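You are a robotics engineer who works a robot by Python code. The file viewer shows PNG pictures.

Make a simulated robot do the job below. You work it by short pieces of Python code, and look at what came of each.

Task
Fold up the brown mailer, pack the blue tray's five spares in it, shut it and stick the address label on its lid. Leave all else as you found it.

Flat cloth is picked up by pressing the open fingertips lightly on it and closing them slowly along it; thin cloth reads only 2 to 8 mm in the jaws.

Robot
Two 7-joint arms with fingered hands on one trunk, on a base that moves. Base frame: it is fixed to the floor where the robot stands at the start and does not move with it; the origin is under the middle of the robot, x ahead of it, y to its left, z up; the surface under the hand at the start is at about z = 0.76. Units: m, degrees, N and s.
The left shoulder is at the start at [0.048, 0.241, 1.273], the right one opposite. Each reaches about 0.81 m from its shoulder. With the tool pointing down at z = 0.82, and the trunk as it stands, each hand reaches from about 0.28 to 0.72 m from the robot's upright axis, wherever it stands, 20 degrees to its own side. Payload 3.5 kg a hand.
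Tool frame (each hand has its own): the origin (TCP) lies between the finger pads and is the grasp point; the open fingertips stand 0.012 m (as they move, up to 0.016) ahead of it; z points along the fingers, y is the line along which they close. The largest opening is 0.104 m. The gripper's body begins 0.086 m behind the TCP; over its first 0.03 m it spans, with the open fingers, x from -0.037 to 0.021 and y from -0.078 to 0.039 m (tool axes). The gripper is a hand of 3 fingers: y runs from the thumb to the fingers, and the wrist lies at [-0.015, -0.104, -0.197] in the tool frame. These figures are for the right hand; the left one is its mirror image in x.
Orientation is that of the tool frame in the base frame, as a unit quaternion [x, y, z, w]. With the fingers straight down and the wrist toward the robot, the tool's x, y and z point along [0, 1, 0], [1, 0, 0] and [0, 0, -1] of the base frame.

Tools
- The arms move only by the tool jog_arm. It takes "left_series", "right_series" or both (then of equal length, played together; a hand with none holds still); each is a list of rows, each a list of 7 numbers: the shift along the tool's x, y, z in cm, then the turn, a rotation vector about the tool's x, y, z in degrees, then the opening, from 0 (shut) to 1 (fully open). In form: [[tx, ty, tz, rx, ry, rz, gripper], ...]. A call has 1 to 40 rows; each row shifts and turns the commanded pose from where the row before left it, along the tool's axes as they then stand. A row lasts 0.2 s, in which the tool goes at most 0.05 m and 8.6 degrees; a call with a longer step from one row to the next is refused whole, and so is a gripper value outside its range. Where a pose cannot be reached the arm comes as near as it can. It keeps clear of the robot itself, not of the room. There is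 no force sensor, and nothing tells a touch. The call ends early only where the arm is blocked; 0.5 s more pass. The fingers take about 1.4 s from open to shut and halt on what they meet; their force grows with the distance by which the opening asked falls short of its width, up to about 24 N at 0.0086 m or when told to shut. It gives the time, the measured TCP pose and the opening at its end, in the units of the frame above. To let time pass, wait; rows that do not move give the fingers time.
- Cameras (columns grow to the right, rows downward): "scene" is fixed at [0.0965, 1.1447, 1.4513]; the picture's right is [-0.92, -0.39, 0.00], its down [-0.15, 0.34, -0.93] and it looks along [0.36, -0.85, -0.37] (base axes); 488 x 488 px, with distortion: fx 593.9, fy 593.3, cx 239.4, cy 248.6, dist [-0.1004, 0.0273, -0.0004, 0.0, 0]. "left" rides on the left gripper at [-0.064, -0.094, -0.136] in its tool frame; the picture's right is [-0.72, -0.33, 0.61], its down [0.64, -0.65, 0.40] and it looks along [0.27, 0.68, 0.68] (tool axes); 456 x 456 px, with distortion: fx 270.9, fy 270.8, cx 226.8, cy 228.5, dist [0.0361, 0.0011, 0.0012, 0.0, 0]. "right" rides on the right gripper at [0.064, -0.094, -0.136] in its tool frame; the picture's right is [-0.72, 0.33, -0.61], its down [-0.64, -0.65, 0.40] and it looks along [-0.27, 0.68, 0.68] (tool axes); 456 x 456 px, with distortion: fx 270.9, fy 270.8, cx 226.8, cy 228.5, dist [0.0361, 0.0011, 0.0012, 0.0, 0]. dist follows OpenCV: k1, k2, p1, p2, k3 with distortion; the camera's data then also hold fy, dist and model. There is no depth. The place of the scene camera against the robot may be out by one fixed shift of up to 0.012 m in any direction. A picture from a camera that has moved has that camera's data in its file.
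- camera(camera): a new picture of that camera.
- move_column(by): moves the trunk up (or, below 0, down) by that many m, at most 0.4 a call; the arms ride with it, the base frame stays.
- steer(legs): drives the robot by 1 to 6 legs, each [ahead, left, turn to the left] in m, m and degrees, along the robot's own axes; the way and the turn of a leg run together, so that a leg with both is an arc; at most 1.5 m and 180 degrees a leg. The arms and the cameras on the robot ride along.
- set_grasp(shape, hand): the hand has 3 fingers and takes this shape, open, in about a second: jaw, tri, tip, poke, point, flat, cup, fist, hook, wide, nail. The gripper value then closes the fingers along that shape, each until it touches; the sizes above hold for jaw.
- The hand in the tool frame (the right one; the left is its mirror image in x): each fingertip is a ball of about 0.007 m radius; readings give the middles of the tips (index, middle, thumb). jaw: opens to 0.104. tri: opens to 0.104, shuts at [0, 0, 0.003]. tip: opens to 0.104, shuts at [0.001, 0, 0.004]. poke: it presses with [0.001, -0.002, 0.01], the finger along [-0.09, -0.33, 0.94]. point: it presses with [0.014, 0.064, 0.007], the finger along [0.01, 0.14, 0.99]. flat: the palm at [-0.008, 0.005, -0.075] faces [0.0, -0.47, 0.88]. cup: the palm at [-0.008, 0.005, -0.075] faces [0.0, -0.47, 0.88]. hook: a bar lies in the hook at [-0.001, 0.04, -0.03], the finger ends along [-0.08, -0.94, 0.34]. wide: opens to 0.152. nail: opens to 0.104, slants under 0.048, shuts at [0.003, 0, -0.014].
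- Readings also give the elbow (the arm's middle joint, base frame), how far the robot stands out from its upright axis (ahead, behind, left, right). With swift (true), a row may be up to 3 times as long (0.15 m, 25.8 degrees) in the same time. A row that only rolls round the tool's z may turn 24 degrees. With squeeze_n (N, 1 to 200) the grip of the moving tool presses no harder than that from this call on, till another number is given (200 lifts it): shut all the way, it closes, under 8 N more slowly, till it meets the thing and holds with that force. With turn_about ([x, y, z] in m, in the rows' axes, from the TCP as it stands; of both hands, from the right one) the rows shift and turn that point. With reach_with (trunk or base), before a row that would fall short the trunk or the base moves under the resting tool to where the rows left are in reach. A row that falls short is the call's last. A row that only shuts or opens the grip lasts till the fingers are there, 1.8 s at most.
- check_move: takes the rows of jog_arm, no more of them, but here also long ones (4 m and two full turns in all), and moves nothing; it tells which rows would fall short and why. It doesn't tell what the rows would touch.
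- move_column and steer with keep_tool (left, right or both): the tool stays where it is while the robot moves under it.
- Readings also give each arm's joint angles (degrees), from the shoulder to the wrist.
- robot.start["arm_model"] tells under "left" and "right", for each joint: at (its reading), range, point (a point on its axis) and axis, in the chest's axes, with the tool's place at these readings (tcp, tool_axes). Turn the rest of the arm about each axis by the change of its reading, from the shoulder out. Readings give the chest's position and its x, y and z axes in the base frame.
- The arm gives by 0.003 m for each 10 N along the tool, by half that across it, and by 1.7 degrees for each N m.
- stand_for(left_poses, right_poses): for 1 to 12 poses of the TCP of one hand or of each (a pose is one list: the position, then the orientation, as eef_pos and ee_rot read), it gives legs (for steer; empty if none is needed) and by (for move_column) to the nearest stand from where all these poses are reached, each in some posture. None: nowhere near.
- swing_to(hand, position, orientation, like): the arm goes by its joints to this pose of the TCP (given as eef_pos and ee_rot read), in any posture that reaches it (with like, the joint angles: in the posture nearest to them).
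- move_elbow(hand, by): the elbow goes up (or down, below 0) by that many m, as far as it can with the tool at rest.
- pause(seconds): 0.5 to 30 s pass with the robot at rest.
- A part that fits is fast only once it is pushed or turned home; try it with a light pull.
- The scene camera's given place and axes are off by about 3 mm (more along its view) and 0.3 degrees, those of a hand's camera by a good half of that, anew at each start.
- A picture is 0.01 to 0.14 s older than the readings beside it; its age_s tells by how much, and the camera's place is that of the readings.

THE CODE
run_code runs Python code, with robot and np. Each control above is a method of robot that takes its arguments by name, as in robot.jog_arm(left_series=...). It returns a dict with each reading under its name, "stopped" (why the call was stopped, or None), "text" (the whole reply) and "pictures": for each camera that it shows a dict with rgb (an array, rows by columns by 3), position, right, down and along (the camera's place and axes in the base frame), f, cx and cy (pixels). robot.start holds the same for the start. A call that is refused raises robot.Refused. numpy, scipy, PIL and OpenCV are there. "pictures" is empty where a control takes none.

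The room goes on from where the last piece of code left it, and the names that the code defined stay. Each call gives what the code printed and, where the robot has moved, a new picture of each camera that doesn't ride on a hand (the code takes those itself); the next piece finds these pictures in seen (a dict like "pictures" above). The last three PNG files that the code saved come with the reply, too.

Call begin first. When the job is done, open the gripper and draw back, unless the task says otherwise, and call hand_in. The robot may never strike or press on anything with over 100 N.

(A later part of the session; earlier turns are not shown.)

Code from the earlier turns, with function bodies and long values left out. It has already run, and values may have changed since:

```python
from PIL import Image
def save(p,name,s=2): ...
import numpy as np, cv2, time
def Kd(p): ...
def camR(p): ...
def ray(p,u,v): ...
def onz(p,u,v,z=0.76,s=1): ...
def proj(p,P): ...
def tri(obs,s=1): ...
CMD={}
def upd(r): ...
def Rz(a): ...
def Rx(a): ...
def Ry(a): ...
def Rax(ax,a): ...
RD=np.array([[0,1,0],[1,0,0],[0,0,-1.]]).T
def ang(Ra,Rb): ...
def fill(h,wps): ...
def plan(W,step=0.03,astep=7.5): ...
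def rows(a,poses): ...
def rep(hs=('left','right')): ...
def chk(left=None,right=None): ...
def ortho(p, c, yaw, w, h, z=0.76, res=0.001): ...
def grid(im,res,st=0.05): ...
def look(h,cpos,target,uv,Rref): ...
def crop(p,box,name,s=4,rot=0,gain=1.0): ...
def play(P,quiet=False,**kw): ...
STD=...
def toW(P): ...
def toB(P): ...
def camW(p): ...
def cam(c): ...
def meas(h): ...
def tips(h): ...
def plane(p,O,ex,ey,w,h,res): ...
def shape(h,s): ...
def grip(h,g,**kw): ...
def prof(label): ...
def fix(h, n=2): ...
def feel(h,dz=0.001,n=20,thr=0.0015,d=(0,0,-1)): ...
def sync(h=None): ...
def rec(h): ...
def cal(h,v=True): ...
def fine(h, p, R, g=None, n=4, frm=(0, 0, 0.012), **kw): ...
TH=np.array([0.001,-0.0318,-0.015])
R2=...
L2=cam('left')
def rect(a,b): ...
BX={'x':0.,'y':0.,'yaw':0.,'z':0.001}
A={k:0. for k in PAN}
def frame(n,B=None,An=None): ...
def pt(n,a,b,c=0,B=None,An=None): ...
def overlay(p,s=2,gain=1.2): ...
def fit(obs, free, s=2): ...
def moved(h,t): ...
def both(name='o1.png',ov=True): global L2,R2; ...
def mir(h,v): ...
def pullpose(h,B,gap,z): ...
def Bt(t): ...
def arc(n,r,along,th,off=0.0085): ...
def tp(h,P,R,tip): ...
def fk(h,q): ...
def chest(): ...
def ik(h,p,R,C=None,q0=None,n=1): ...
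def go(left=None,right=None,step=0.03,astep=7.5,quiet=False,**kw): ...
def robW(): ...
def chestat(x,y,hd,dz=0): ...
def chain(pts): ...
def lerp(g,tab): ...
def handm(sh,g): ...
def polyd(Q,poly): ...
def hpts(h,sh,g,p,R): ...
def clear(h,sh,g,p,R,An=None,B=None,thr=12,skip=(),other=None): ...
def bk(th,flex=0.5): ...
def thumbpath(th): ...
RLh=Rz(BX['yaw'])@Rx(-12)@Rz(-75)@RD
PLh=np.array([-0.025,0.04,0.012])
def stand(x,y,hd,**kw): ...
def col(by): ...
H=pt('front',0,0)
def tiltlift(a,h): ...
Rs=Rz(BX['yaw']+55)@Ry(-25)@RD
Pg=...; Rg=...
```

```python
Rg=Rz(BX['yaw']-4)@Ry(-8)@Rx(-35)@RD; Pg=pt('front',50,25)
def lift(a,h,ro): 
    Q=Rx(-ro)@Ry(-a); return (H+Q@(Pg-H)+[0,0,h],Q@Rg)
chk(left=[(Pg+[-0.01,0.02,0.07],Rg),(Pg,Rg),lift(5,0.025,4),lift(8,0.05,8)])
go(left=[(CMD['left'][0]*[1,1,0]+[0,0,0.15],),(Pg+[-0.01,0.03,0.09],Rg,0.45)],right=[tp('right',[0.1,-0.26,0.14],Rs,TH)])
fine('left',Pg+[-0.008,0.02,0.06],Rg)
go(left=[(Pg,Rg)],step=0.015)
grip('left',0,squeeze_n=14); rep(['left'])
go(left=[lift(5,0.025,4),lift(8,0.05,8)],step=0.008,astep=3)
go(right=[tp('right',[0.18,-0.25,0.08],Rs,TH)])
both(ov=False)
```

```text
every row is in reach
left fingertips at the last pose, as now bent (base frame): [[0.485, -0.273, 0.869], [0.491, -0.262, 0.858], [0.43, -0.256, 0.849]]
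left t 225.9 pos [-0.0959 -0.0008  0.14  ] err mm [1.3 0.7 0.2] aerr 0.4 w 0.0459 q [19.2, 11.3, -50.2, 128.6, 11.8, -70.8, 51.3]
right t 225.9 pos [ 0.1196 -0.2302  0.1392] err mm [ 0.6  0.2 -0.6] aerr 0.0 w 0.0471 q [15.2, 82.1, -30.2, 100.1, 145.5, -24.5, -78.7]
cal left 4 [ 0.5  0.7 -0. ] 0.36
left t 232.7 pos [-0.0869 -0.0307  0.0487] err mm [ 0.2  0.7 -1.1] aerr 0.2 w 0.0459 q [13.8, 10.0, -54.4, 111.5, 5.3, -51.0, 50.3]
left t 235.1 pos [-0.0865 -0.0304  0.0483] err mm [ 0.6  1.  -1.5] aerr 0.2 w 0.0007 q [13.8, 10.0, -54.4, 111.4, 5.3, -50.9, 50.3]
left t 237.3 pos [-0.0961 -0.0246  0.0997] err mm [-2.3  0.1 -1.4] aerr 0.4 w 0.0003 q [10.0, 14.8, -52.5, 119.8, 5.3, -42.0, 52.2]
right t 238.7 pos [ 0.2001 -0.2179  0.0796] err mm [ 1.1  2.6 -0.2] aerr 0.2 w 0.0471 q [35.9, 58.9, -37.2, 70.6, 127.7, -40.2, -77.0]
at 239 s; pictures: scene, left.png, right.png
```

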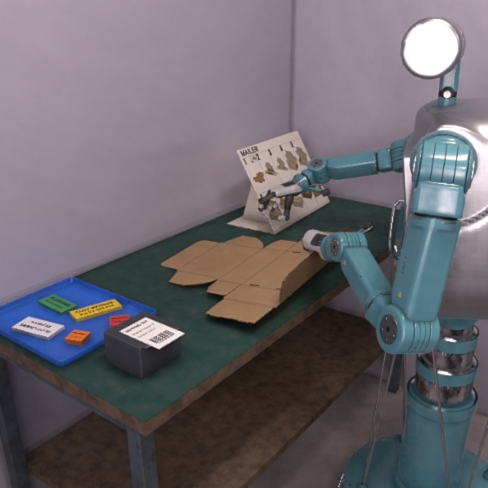

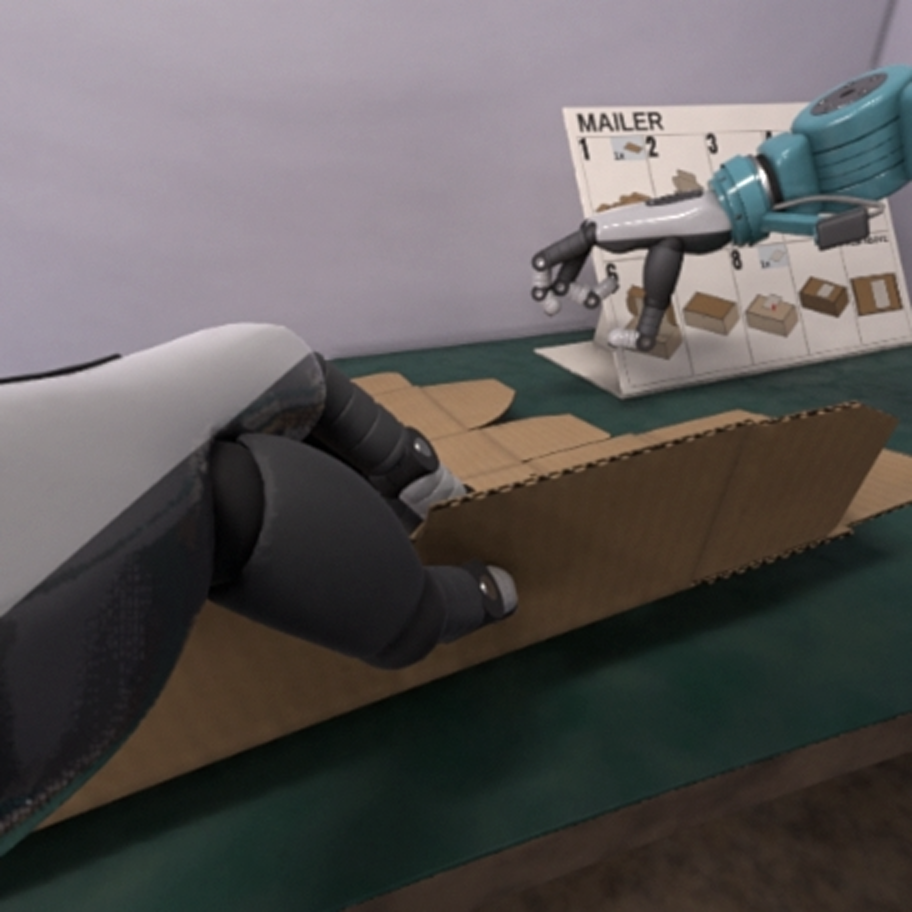

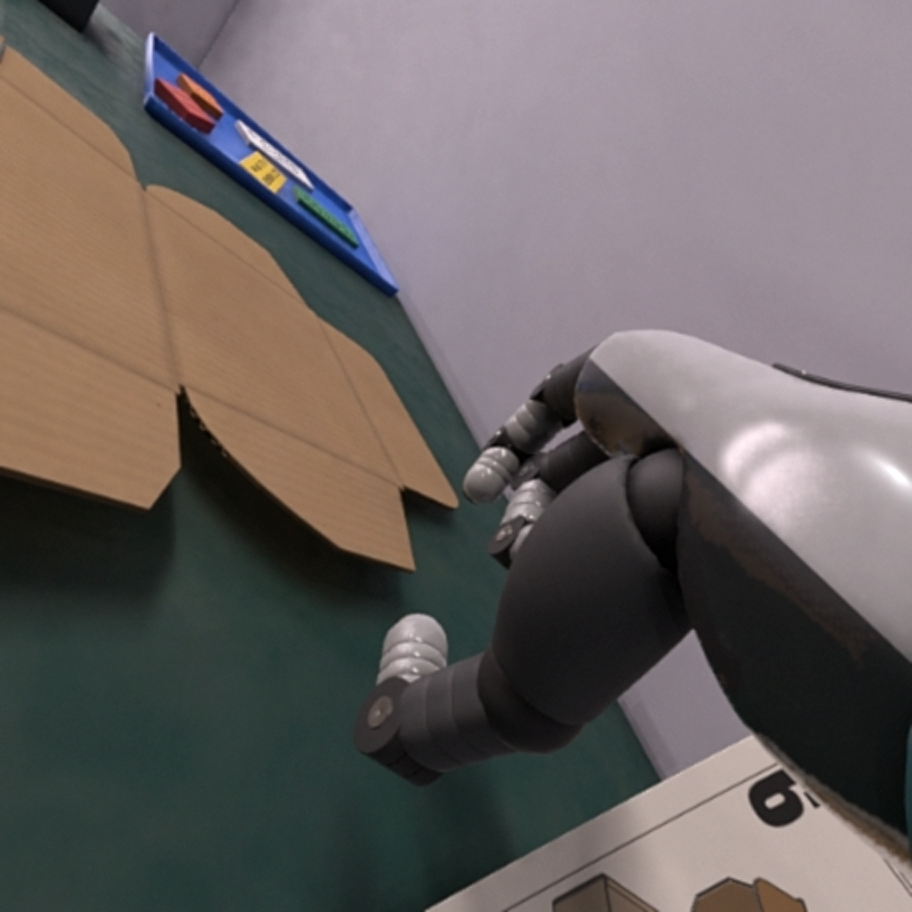

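```python
Bflat=dict(BX);Aflat=dict(A)
print(tri([(R2,342,549),(L2,515,392)],2),tri([(R2,414,570),(L2,497,379)],2),tri([(R2,150,508),(L2,571,415)],2))
fit([(R2,342,549,'dustR',71,65,1),(R2,414,570,'dustR',71,118,1),(R2,150,508,'earBR',73,64,1),(R2,181,387,'back',82,-113,1),(R2,145,188,'back',82,113,1),(R2,402,488,'lid',144,-108,1),(L2,515,392,'dustR',71,65,1),(L2,497,379,'dustR',71,118,1),(L2,571,415,'earBR',73,64,1),(L2,693,582,'base',-75.5,-118,0),(L2,852,533,'outR',83,-78,0),(L2,742,424,'front',81.5,117,0),(L2,433,504,'front',81.5,12,0)],['x','y','z','yaw','pitch','roll','front'])
for q in [('base',-75,0),('base',75,0),('back',82,0),('lid',146,0),('tuck',78,0),('dustR',71,65),('dustR',71,118),('dustR',52,78),('inL',80,0)]: print(q,pt(*q))
Image.fromarray(overlay(R2)).save('right.png')
```

```text
(array([ 0.2176, -0.169 ,  0.0284]), [0.0007589437233205212, 0.0007589437233204944]) (array([ 0.2644, -0.1687,  0.0267]), [0.001242981449130163, 0.0012429814491301768]) (array([ 0.1331, -0.1819,  0.0364]), [0.0010412775446774238, 0.0010412775446774574])
{'x': -0.0151, 'y': -0.0001, 'z': 0.0404, 'yaw': 2.4455, 'pitch': 5.5075, 'roll': -3.417, 'front': 75.2812} res [-1.6  0.5  1.5  4.3  1.   0.3  0.3 -1.8 -1.1 -3.1 -4.4  0.3  2.8 -2.5
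 -1.5 -1.3  1.5 -4.6 -4.5  2.7 -0.7 -0.  -0.8 -2.6  2.   1.7]
('base', -75, 0) [-0.0897 -0.0033  0.0476]
('base', 75, 0) [0.0595 0.003  0.0332]
('back', 82, 0) [0.1416 0.0065 0.0253]
('lid', 146, 0) [0.2867 0.0127 0.0113]
('tuck', 78, 0) [0.3643 0.0161 0.0038]
('dustR', 71, 65) [ 0.2149 -0.1712  0.0298]
('dustR', 71, 118) [ 0.2676 -0.1689  0.0247]
('dustR', 52, 78) [ 0.2269 -0.1517  0.0274]
('inL', 80, 0) [-0.029   0.2865  0.0234]
at 239 s; pictures: right.png
```

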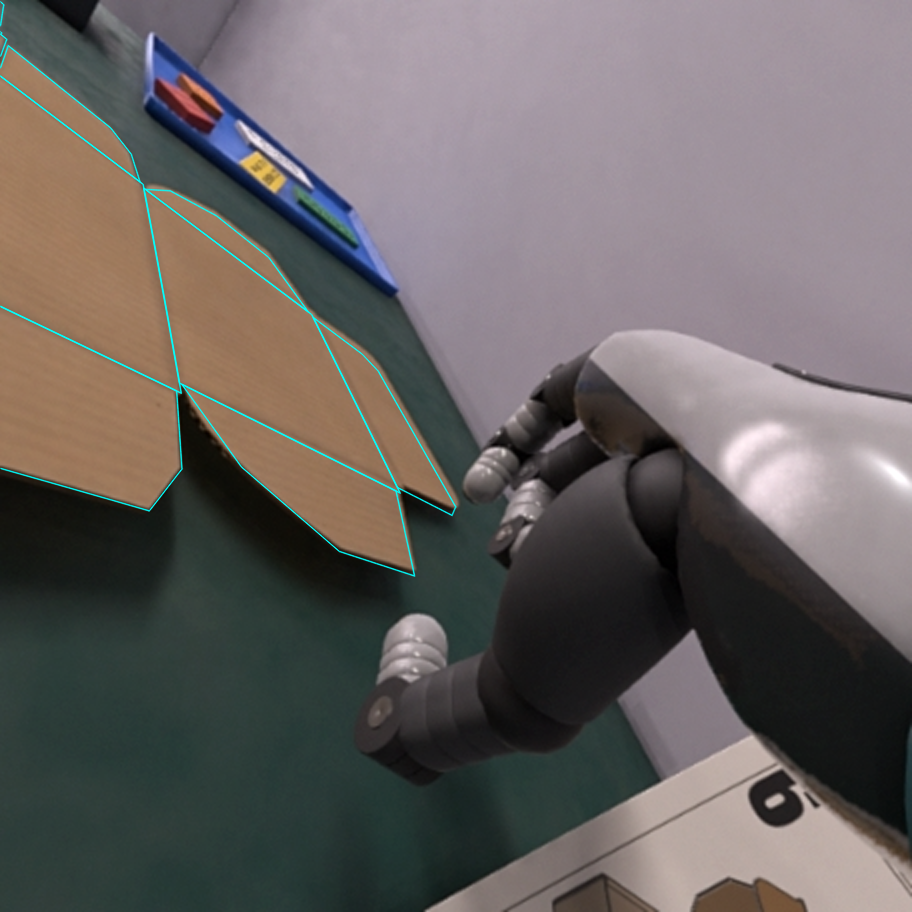

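```python
fine('right',*tp('right',[0.205,-0.20,0.03],Rs,TH),frm=(-0.005,-0.02,0.03))
go(right=[tp('right',[0.205,-0.20,0.0165],Rs,TH),tp('right',[0.232,-0.155,0.0165],Rs,TH)],step=0.008)
R3=cam('right');save(R3,'o1.png')
go(left=[lift(5,0.025,4),lift(0,0.004,1)],right=[tp('right',[0.236,-0.154,0.0165],Rs,TH),tp('right',[0.241,-0.152,0.0165],Rs,TH)],step=0.006,astep=3)
grip('left',0.45)
go(left=[(Pg+[-0.005,0.02,0.08],Rg),([-0.03,0.07,0.13],Rz(-55)@RD,0.3)])
both(ov=False)
```

```text
cal right 4 [-0.4  1.1  0.9] 0.18
right t 246.3 pos [ 0.2518 -0.1264  0.0153] err mm [ 0.8 -1.  -1. ] aerr 0.1 w 0.0468 q [50.0, 34.1, -39.5, 40.2, 119.6, -43.4, -86.8]
left t 249.4 pos [-0.0873 -0.0315  0.052 ] err mm [-0.2 -0.8 -2.2] aerr 0.5 w 0.0003 q [13.5, 10.1, -54.1, 112.0, 5.2, -50.6, 50.9]
right t 249.4 pos [ 0.2594 -0.1243  0.0144] err mm [-0.6 -1.9 -1.9] aerr 0.2 w 0.0463 q [52.6, 31.5, -38.7, 33.8, 119.8, -45.6, -90.0]
left t 254.0 pos [-0.0284  0.0698  0.1279] err mm [ 1.6 -0.2 -2.1] aerr 0.3 w 0.0321 q [56.6, 17.4, -60.2, 103.4, 56.0, -72.9, -4.6]
at 254 s; pictures: scene, o1.png, left.png, right.png
```

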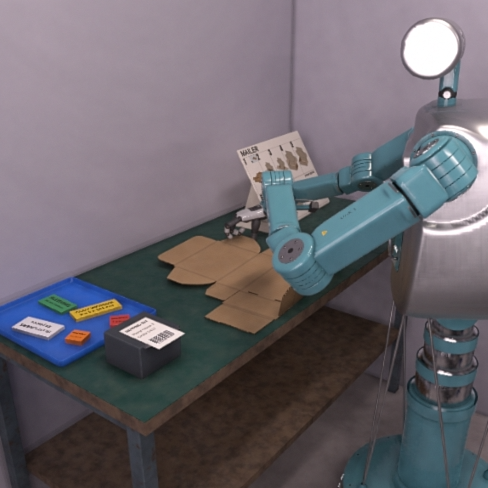

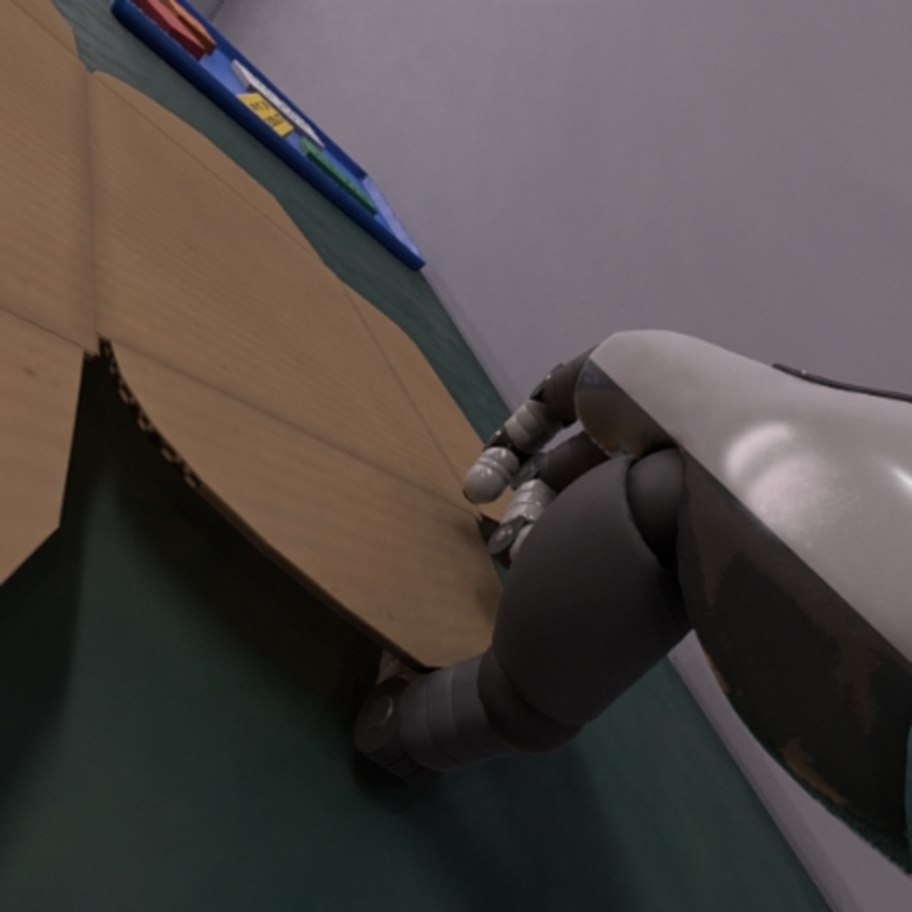

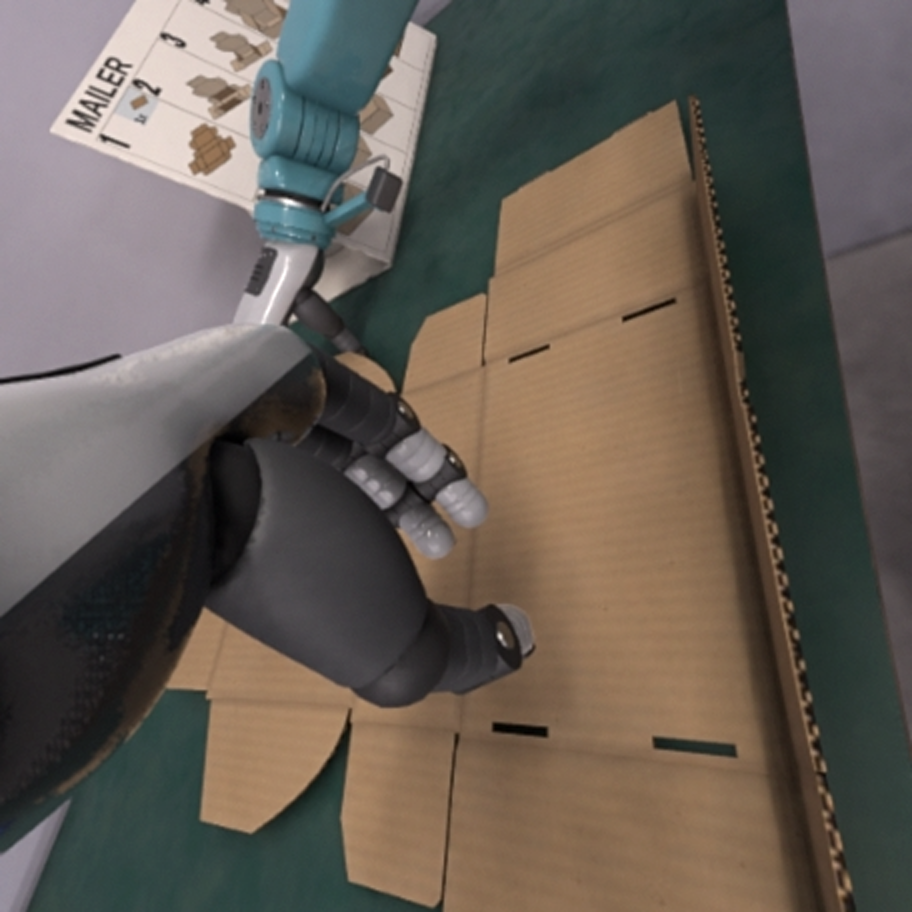

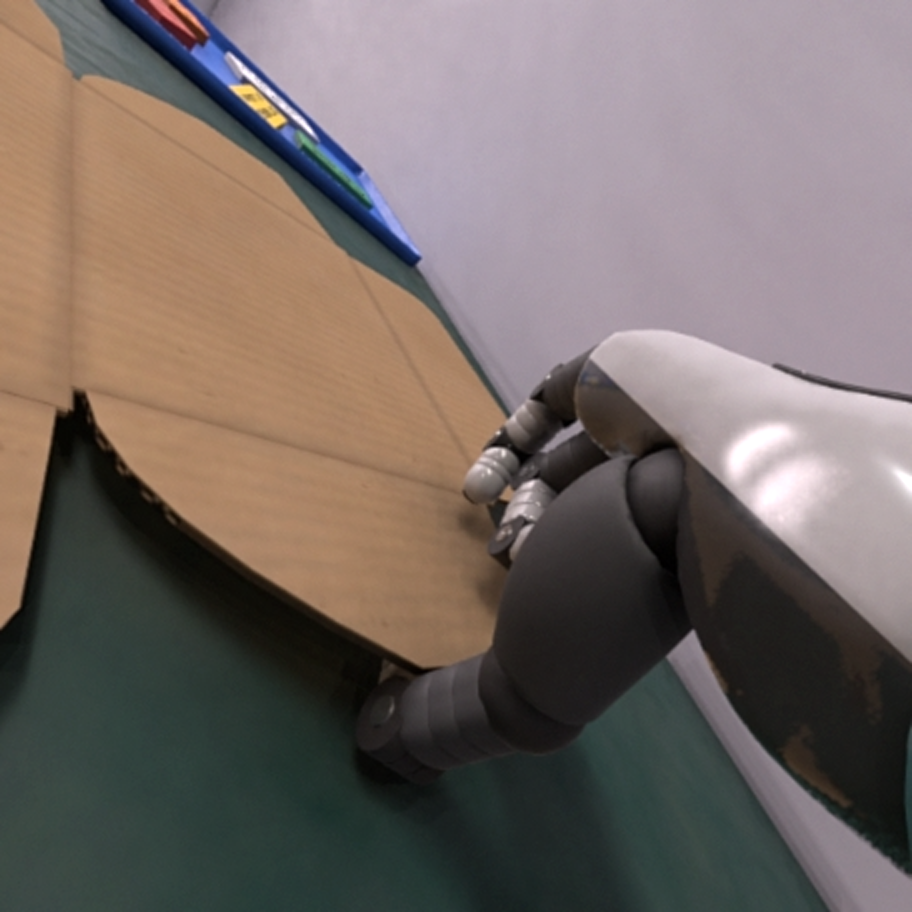

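```python
fit([(L2,493,727,'base',56,114,1),(L2,548,732,'base',25,114,1),(L2,653,743,'base',-25,114,1),(L2,737,751,'base',-56,114,1),(L2,510,361,'base',56,-114,1),(L2,550,346,'base',25,-114,1),(L2,623,320,'base',-25,-114,1),(L2,676,301,'base',-56,-114,1),(L2,676,101,'inR',80,-71,1),(L2,503,197,'inR',80,71,1),(L2,203,821,'dustL',71,-118,1),(R2,422,668,'dustR',71,65,1),(R2,75,392,'back',82,-113,1),(L2,696,98,'earFR',73,-64,0)],['x','y','z','yaw','pitch','roll','front'])
print(pt('dustR',71,65),tips('right'))
BX.update(z=0.001,pitch=0,roll=0)
RLh=Rz(-58)@RD; PLh=np.array([-0.012,0.03,0.009])
print(clear('left','jaw',.3,PLh,RLh,bk(92),thr=25))
go(left=[(PLh+[0,0,0.04],RLh)]); go(left=[(PLh,RLh)],step=0.008)
def thumbpath(th):
    An=bk(th);P=pt('dustR',54,77,-8.5,An=An);L=th+An['lid']
    P[2]=max(P[2],0.0165)
    R=Rz(BX['yaw'])@Ry(-np.interp(L,[5,30,116],[0,25,92]))@Rz(np.interp(L,[5,90],[56,85]))@Ry(-25)@RD
    return tp('right',P,R,TH),An
print(thumbpath(4)[0][0],CMD['right'][0])
go(right=[thumbpath(t)[0] for t in (4,8,12,16,20,25,30,35)],step=0.01,astep=4)
A.update(bk(35))
both()
```

```text
{'x': -0.0073, 'y': -0.0002, 'z': 0.0039, 'yaw': 3.8917, 'pitch': -3.2137, 'roll': -1.3775, 'front': 78.5284} res [  0.6  -2.8   0.7  -2.7   2.1  -3.2  -1.7  -2.8  -1.3  -0.3  -0.7   1.3
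   0.6   2.6   0.5   4.    1.1   2.4  -2.2   0.5   5.   -6.2  -7.3   3.1
   6.3 -10.2   0.4   1.3]
[ 0.2264 -0.1657  0.0207] [[ 0.2696 -0.1056  0.0401]
 [ 0.2545 -0.149   0.0552]
 [ 0.2406 -0.1534  0.0148]]
index/base:-4 middle/base:-4 thumb/base:-4 index/table:-2 middle/table:-2 thumb/table:-2 wrist/dustL:20 wrist/lid:21 wrist/tuck:23
left t 255.4 pos [-0.0137  0.0293  0.0498] err mm [-1.7 -0.7  0.8] aerr 0.2 w 0.0327 q [52.3, 9.7, -65.5, 88.1, 51.9, -62.6, -13.0]
left t 256.9 pos [-0.0116  0.0284  0.0149] err mm [ 0.4 -1.6  5.9] aerr 0.4 w 0.0337 q [50.0, 8.6, -66.5, 82.5, 51.5, -57.7, -16.9]
[ 0.2563 -0.1182  0.0166] [ 0.26   -0.1224  0.0163]
right t 261.0 pos [ 0.1984 -0.1184  0.1182] err mm [ 0.6 -0.7 -1.1] aerr 0.3 w 0.047 q [25.2, 46.5, -22.1, 82.5, 126.9, -34.9, -120.5]
at 261 s; pictures: scene, left.png, right.png
```

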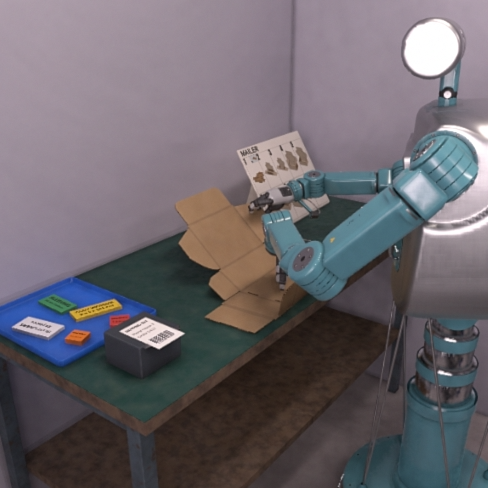

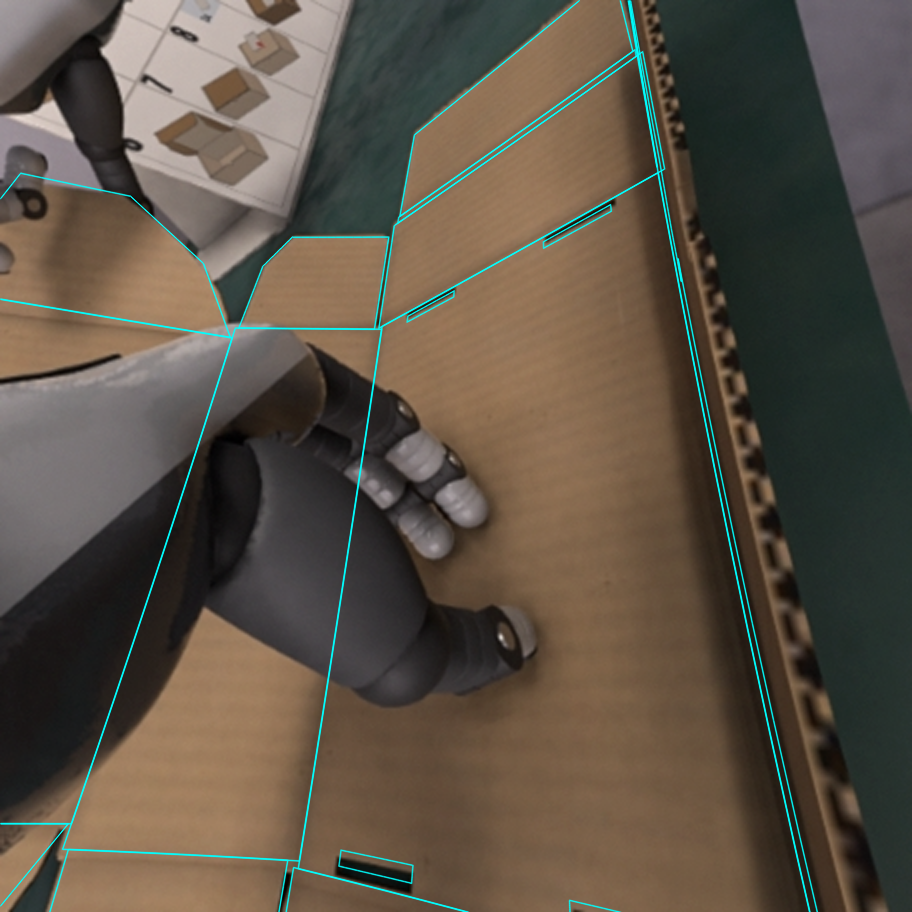

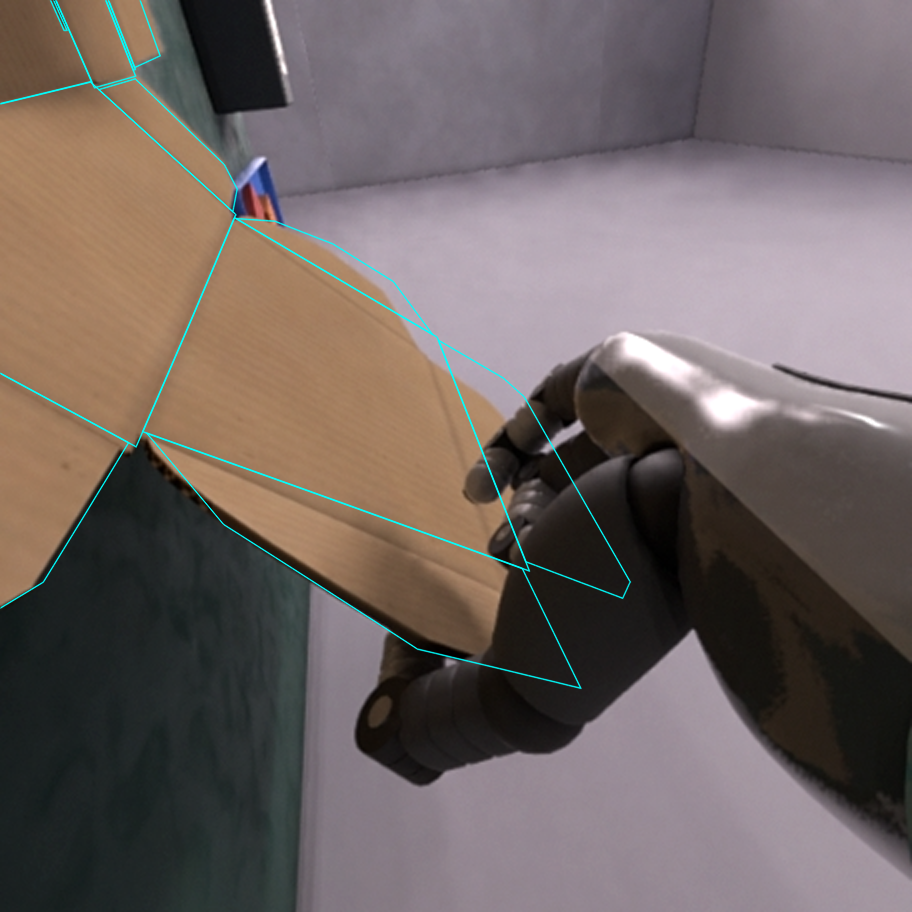

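```python
fit([(R2,418,645,'dustR',71,65,1),(R2,145,437,'back',82,-113,1),(R2,42,580,'earBR',73,64,1),(R2,428,355,'lid',146,110,1),(L2,130,196,'dustR',71,65,1),(L2,25,178,'dustR',71,118,1),(L2,293,237,'earBR',73,64,1)],['back','lid','dustR'])
F={k:A[k] for k in('lid','dustR')}
def bk(th):
    An=dict(A);An.update(back=th,**F);return An
print(thumbpath(A['back'])[0][0],CMD['right'][0])
ths=[t for t in range(40,66,5)]
for t in (50,65,80,95): print(t,clear('right','nail',.45,*thumbpath(t)[0],bk(t),other=('jaw',.3,PLh,RLh)),'|',clear('left','jaw',.3,PLh,RLh,bk(t),skip=['base']))
chk(right=[thumbpath(t)[0] for t in range(40,100,5)])
```

```text
{'back': 49.9892, 'lid': -13.335, 'dustR': 10.9232} res [  15.3   14.    35.1  -58.7 -132.4   34.6    0.9   -8.9   -6.9   -4.2
    1.5   10.4   -6.8  -25.4]
[ 0.2029 -0.1189  0.1186] [ 0.1978 -0.1177  0.1193]
50 thumb/dustR:-3 | index/table:-2 middle/table:-2 thumb/table:-2
65 thumb/dustR:-2 middle/dustR:11 | index/table:-2 middle/table:-2 thumb/table:-2
80 thumb/dustR:-1 middle/dustR:11 | index/table:-2 middle/table:-2 thumb/table:-2
95 thumb/dustR:-1 middle/dustR:10 | index/table:-2 middle/table:-2 thumb/table:-2
every row is in reach
right fingertips at the last pose, as now bent (base frame): [[0.586, -0.377, 0.936], [0.566, -0.42, 0.946], [0.596, -0.435, 0.918]]
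at 261 s; pictures: scene
```

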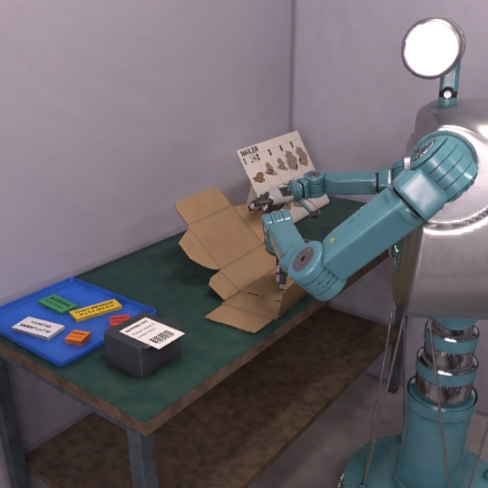

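```python
A.update(back=35,lid=10,dustR=25)
fit([(R2,418,645,'dustR',71,65,1),(R2,145,437,'back',82,-113,1),(R2,42,580,'earBR',48,77,1),(R2,428,355,'lid',146,110,1),(L2,130,196,'dustR',71,65,1),(L2,25,178,'dustR',71,118,1),(L2,293,237,'earBR',73,64,1)],['back','lid','dustR'])
F={k:A[k] for k in('lid','dustR')}
print(thumbpath(A['back'])[0][0],CMD['right'][0])
go(right=[thumbpath(t)[0] for t in range(40,71,5)],step=0.01,astep=4)
A.update(bk(70))
both()
```

```text
{'back': 34.5245, 'lid': 10.0338, 'dustR': 20.7552} res [ 1.5  1.1 -4.8 -0.2  1.9  0.7 -0.4 -6.6 -3.6  2.7 -4.3  4.9 -1.5 -0.9]
[ 0.202  -0.1172  0.1172] [ 0.1978 -0.1177  0.1193]
right t 264.2 pos [ 0.1098 -0.1231  0.1612] err mm [-0.  -1.7 -0.1] aerr 0.2 w 0.0464 q [-0.6, 48.3, -3.9, 107.8, 125.1, -31.7, -143.0]
at 264 s; pictures: scene, left.png, right.png
```

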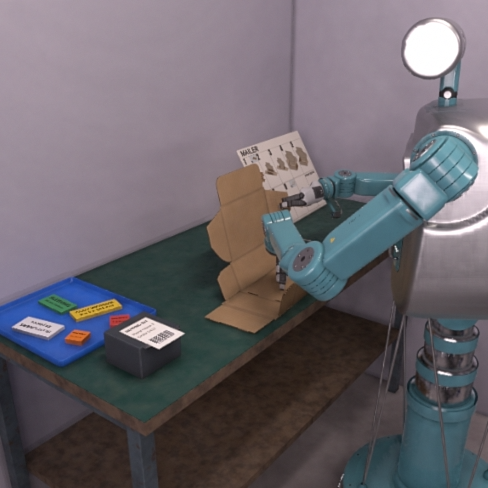

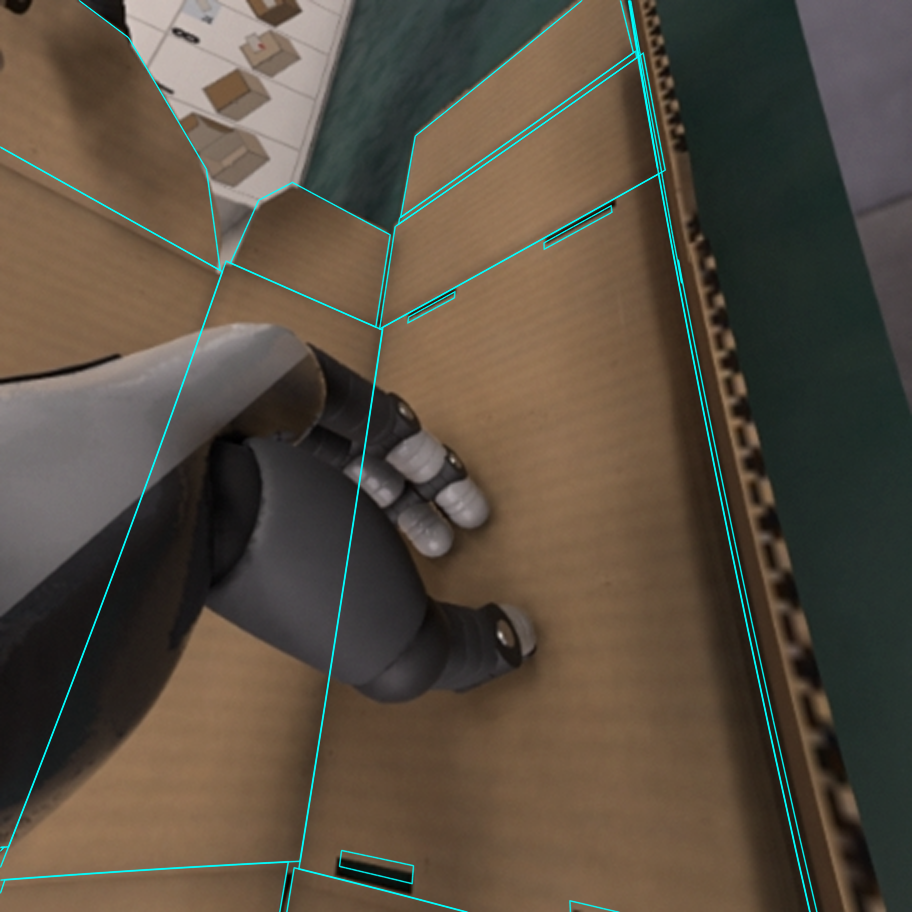

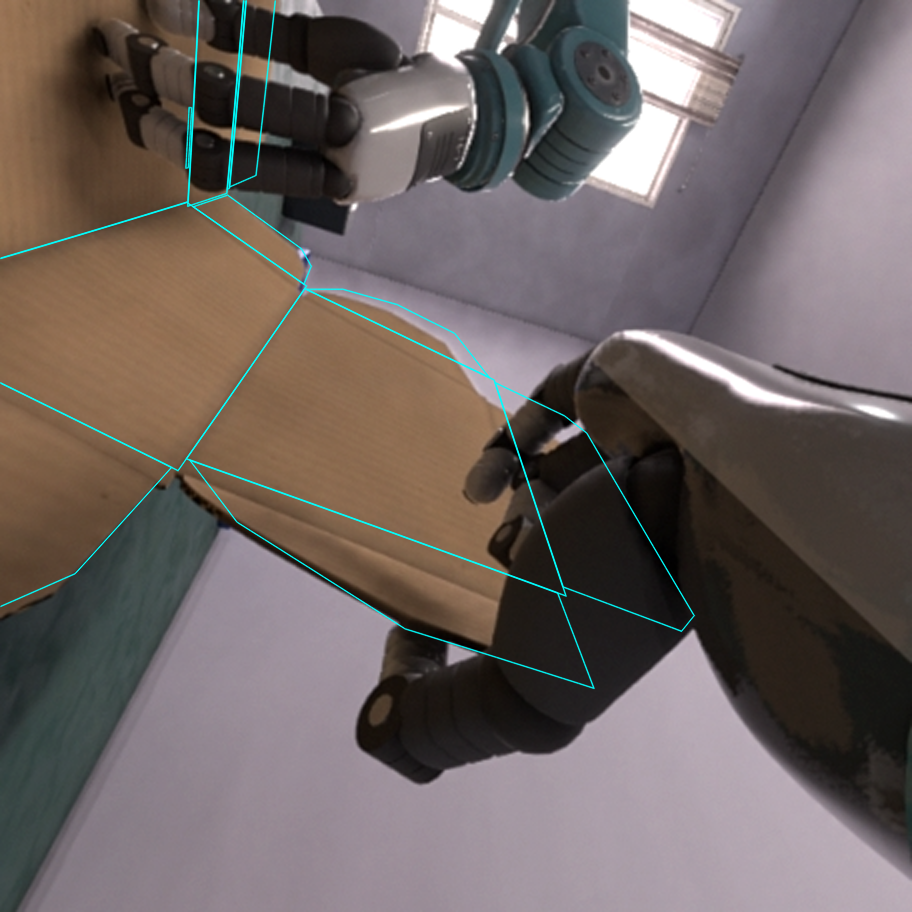

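```python
F.update(dustR=28)
def thumbpath(th):
    An=bk(th);P=pt('dustR',52,77,-8.5,An=An);L=th+An['lid']
    R=Rz(BX['yaw'])@Ry(-np.interp(L,[5,30,80,116],[0,25,64,86]))@Rz(np.interp(L,[5,90],[56,85]))@Ry(-25)@RD
    return tp('right',P,R,TH),An
go(right=[thumbpath(t)[0] for t in (72,76,80,84,88,92,96)],step=0.01,astep=4)
A.update(bk(96))
both()
```

```text
right t 267.3 pos [ 0.0306 -0.1269  0.1551] err mm [-0.8 -4.  -0.8] aerr 0.2 w 0.0474 q [-18.6, 31.2, 10.1, 118.2, 118.8, -40.9, -164.4]
at 267 s; pictures: scene, left.png, right.png
```

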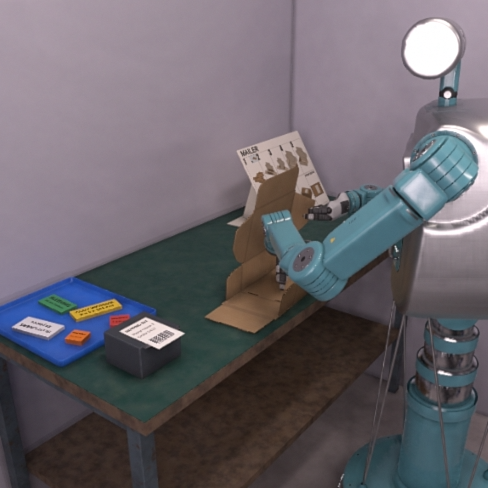

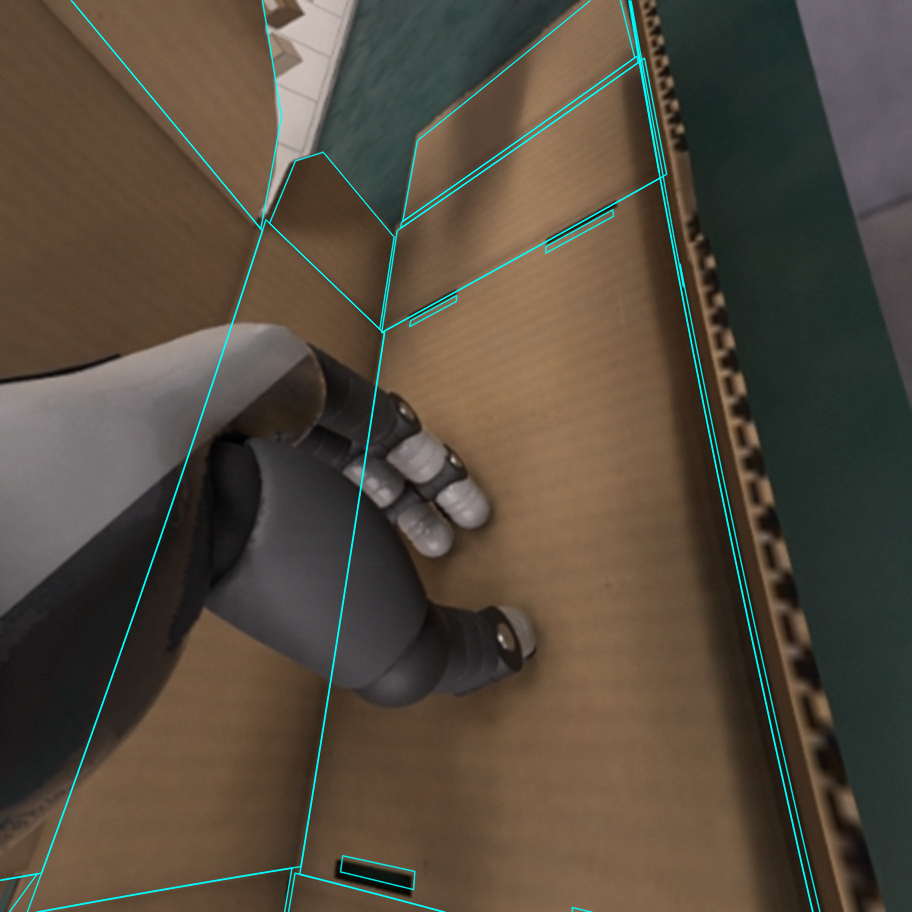

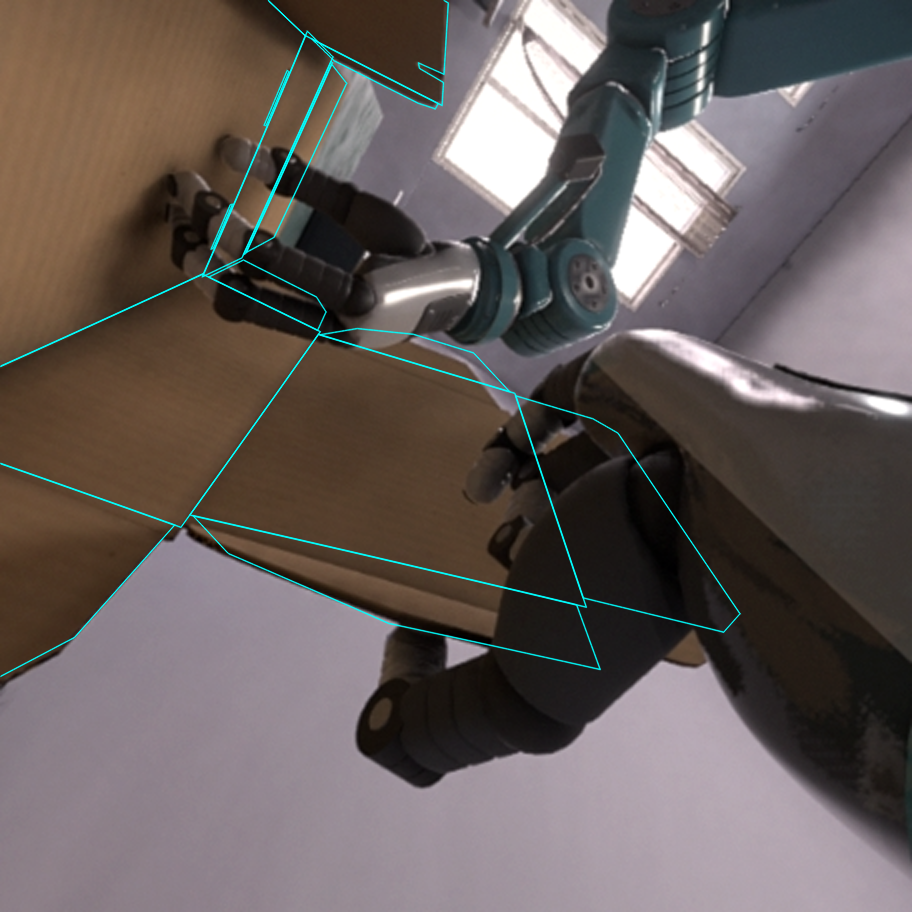

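```python
go(right=[thumbpath(t)[0] for t in (88,80,72,64,56,48,42,36)],step=0.012,astep=5)
p,R=CMD['right'][:2]
go(right=[(p+[-0.005,-0.04,0.0],R),(p+[-0.03,-0.10,0.0],R)],step=0.012)
go(right=[([0.02,-0.27,0.16],Rz(45)@RD)])
A.update(back=52,lid=0,dustR=0)
both()
```

```text
right t 271.0 pos [ 0.195  -0.1159  0.1233] err mm [ 0.6 -1.9 -0.8] aerr 0.2 w 0.0468 q [23.2, 44.0, -16.9, 85.0, 117.3, -36.4, -110.6]
right t 274.4 pos [ 0.1666 -0.2148  0.1228] err mm [ 2.2 -0.8 -1.3] aerr 0.2 w 0.0469 q [8.5, 50.2, -0.9, 85.1, 128.1, -46.8, -119.7]
right t 276.6 pos [ 0.0204 -0.2742  0.1583] err mm [ 0.4 -4.2 -1.7] aerr 0.5 w 0.0471 q [-49.6, 74.1, 48.2, 128.1, 77.4, -50.2, -1.3]
at 277 s; pictures: scene, left.png, right.png
```

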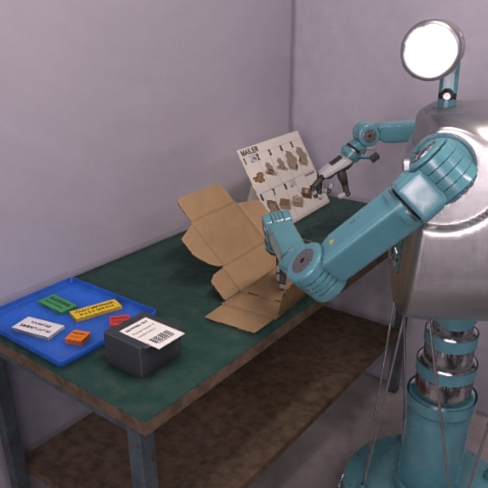

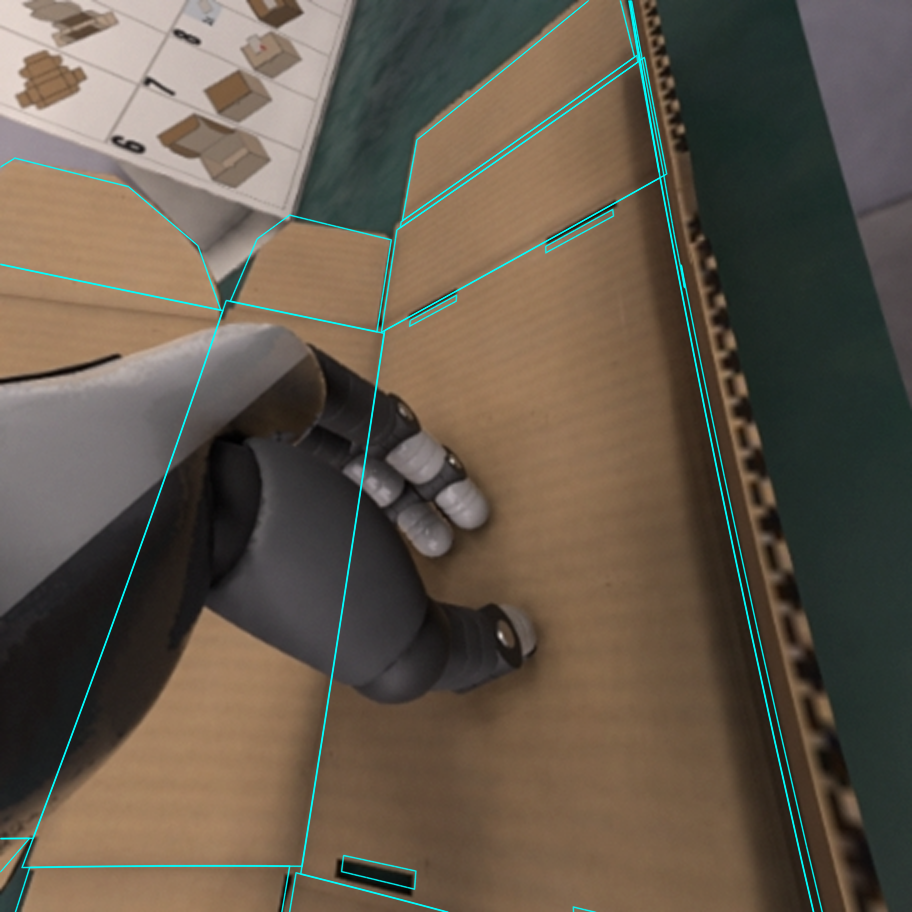

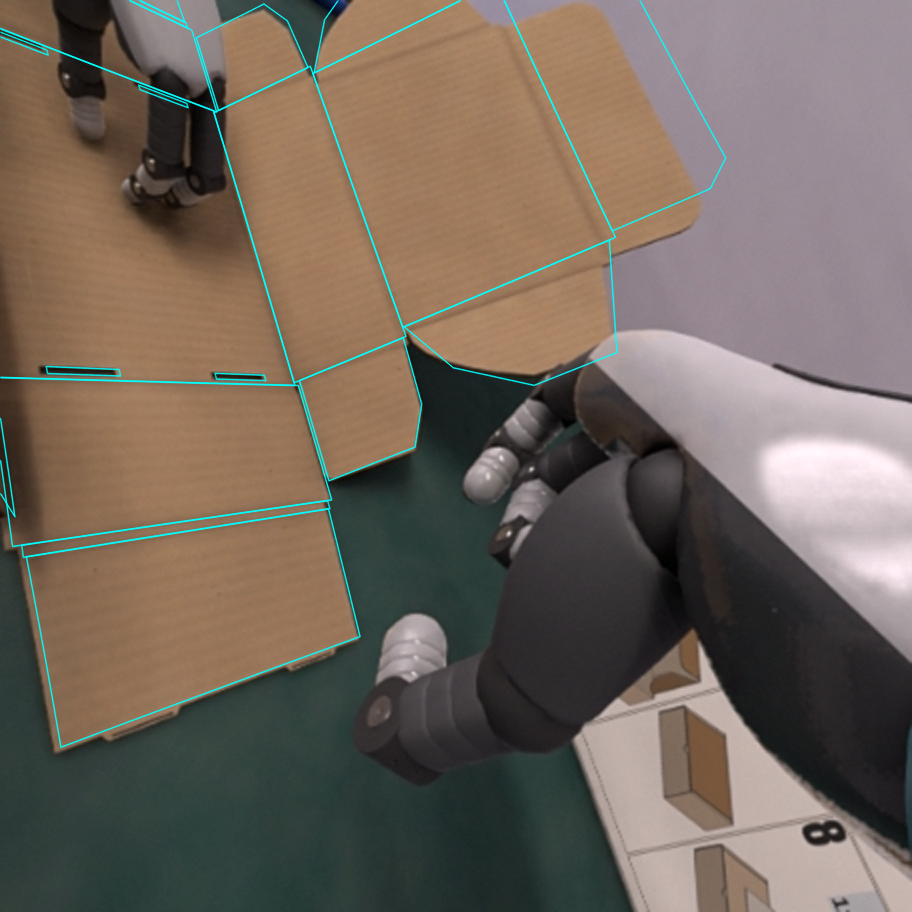

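```python
fit([(R2,41,370,'base',-56,-114,1),(R2,120,374,'base',-25,-114,1),(R2,213,376,'base',25,-114,1),(R2,266,378,'base',56,-114,1),(R2,57,750,'inR',80,-71,1),(R2,360,636,'inR',80,71,1),(R2,416,449,'earBR',73,64,1),(R2,408,333,'back',82,-113,1),(R2,316,72,'back',82,113,1),(R2,606,260,'lid',144,-109,1),(R2,492,27,'lid',144,109,1),(R2,533,375,'dustR',71,65,1),(L2,128,186,'dustR',71,65,1),(L2,14,160,'dustR',71,118,1),(L2,290,222,'earBR',73,64,1),(L2,413,137,'inR',80,71,1),(L2,408,320,'base',56,-114,1),(L2,613,202,'base',-56,-114,1),(L2,337,869,'base',56,114,1)],['x','y','yaw','back','lid','dustR'])
Image.fromarray(overlay(R2)).save('right.png')
```

```text
{'x': -0.0082, 'y': -0.0004, 'yaw': 3.872, 'back': 46.6284, 'lid': -2.5389, 'dustR': 15.6002} res [ 3.2 -1.4 -2.3 -2.6  1.2 -1.  -2.2 -1.2  0.5 -1.9 -1.   0.6 -0.9 -0.4
 -3.   2.1 -2.   5.6 -1.4  0.8  2.6 -5.2  0.6  3.1 -6.4 -4.  -0.4  6.3
  0.8 -1.3  3.5  0.2  1.6  0.8  0.9  7.   4.7 -5.8]
at 277 s; pictures: right.png
```

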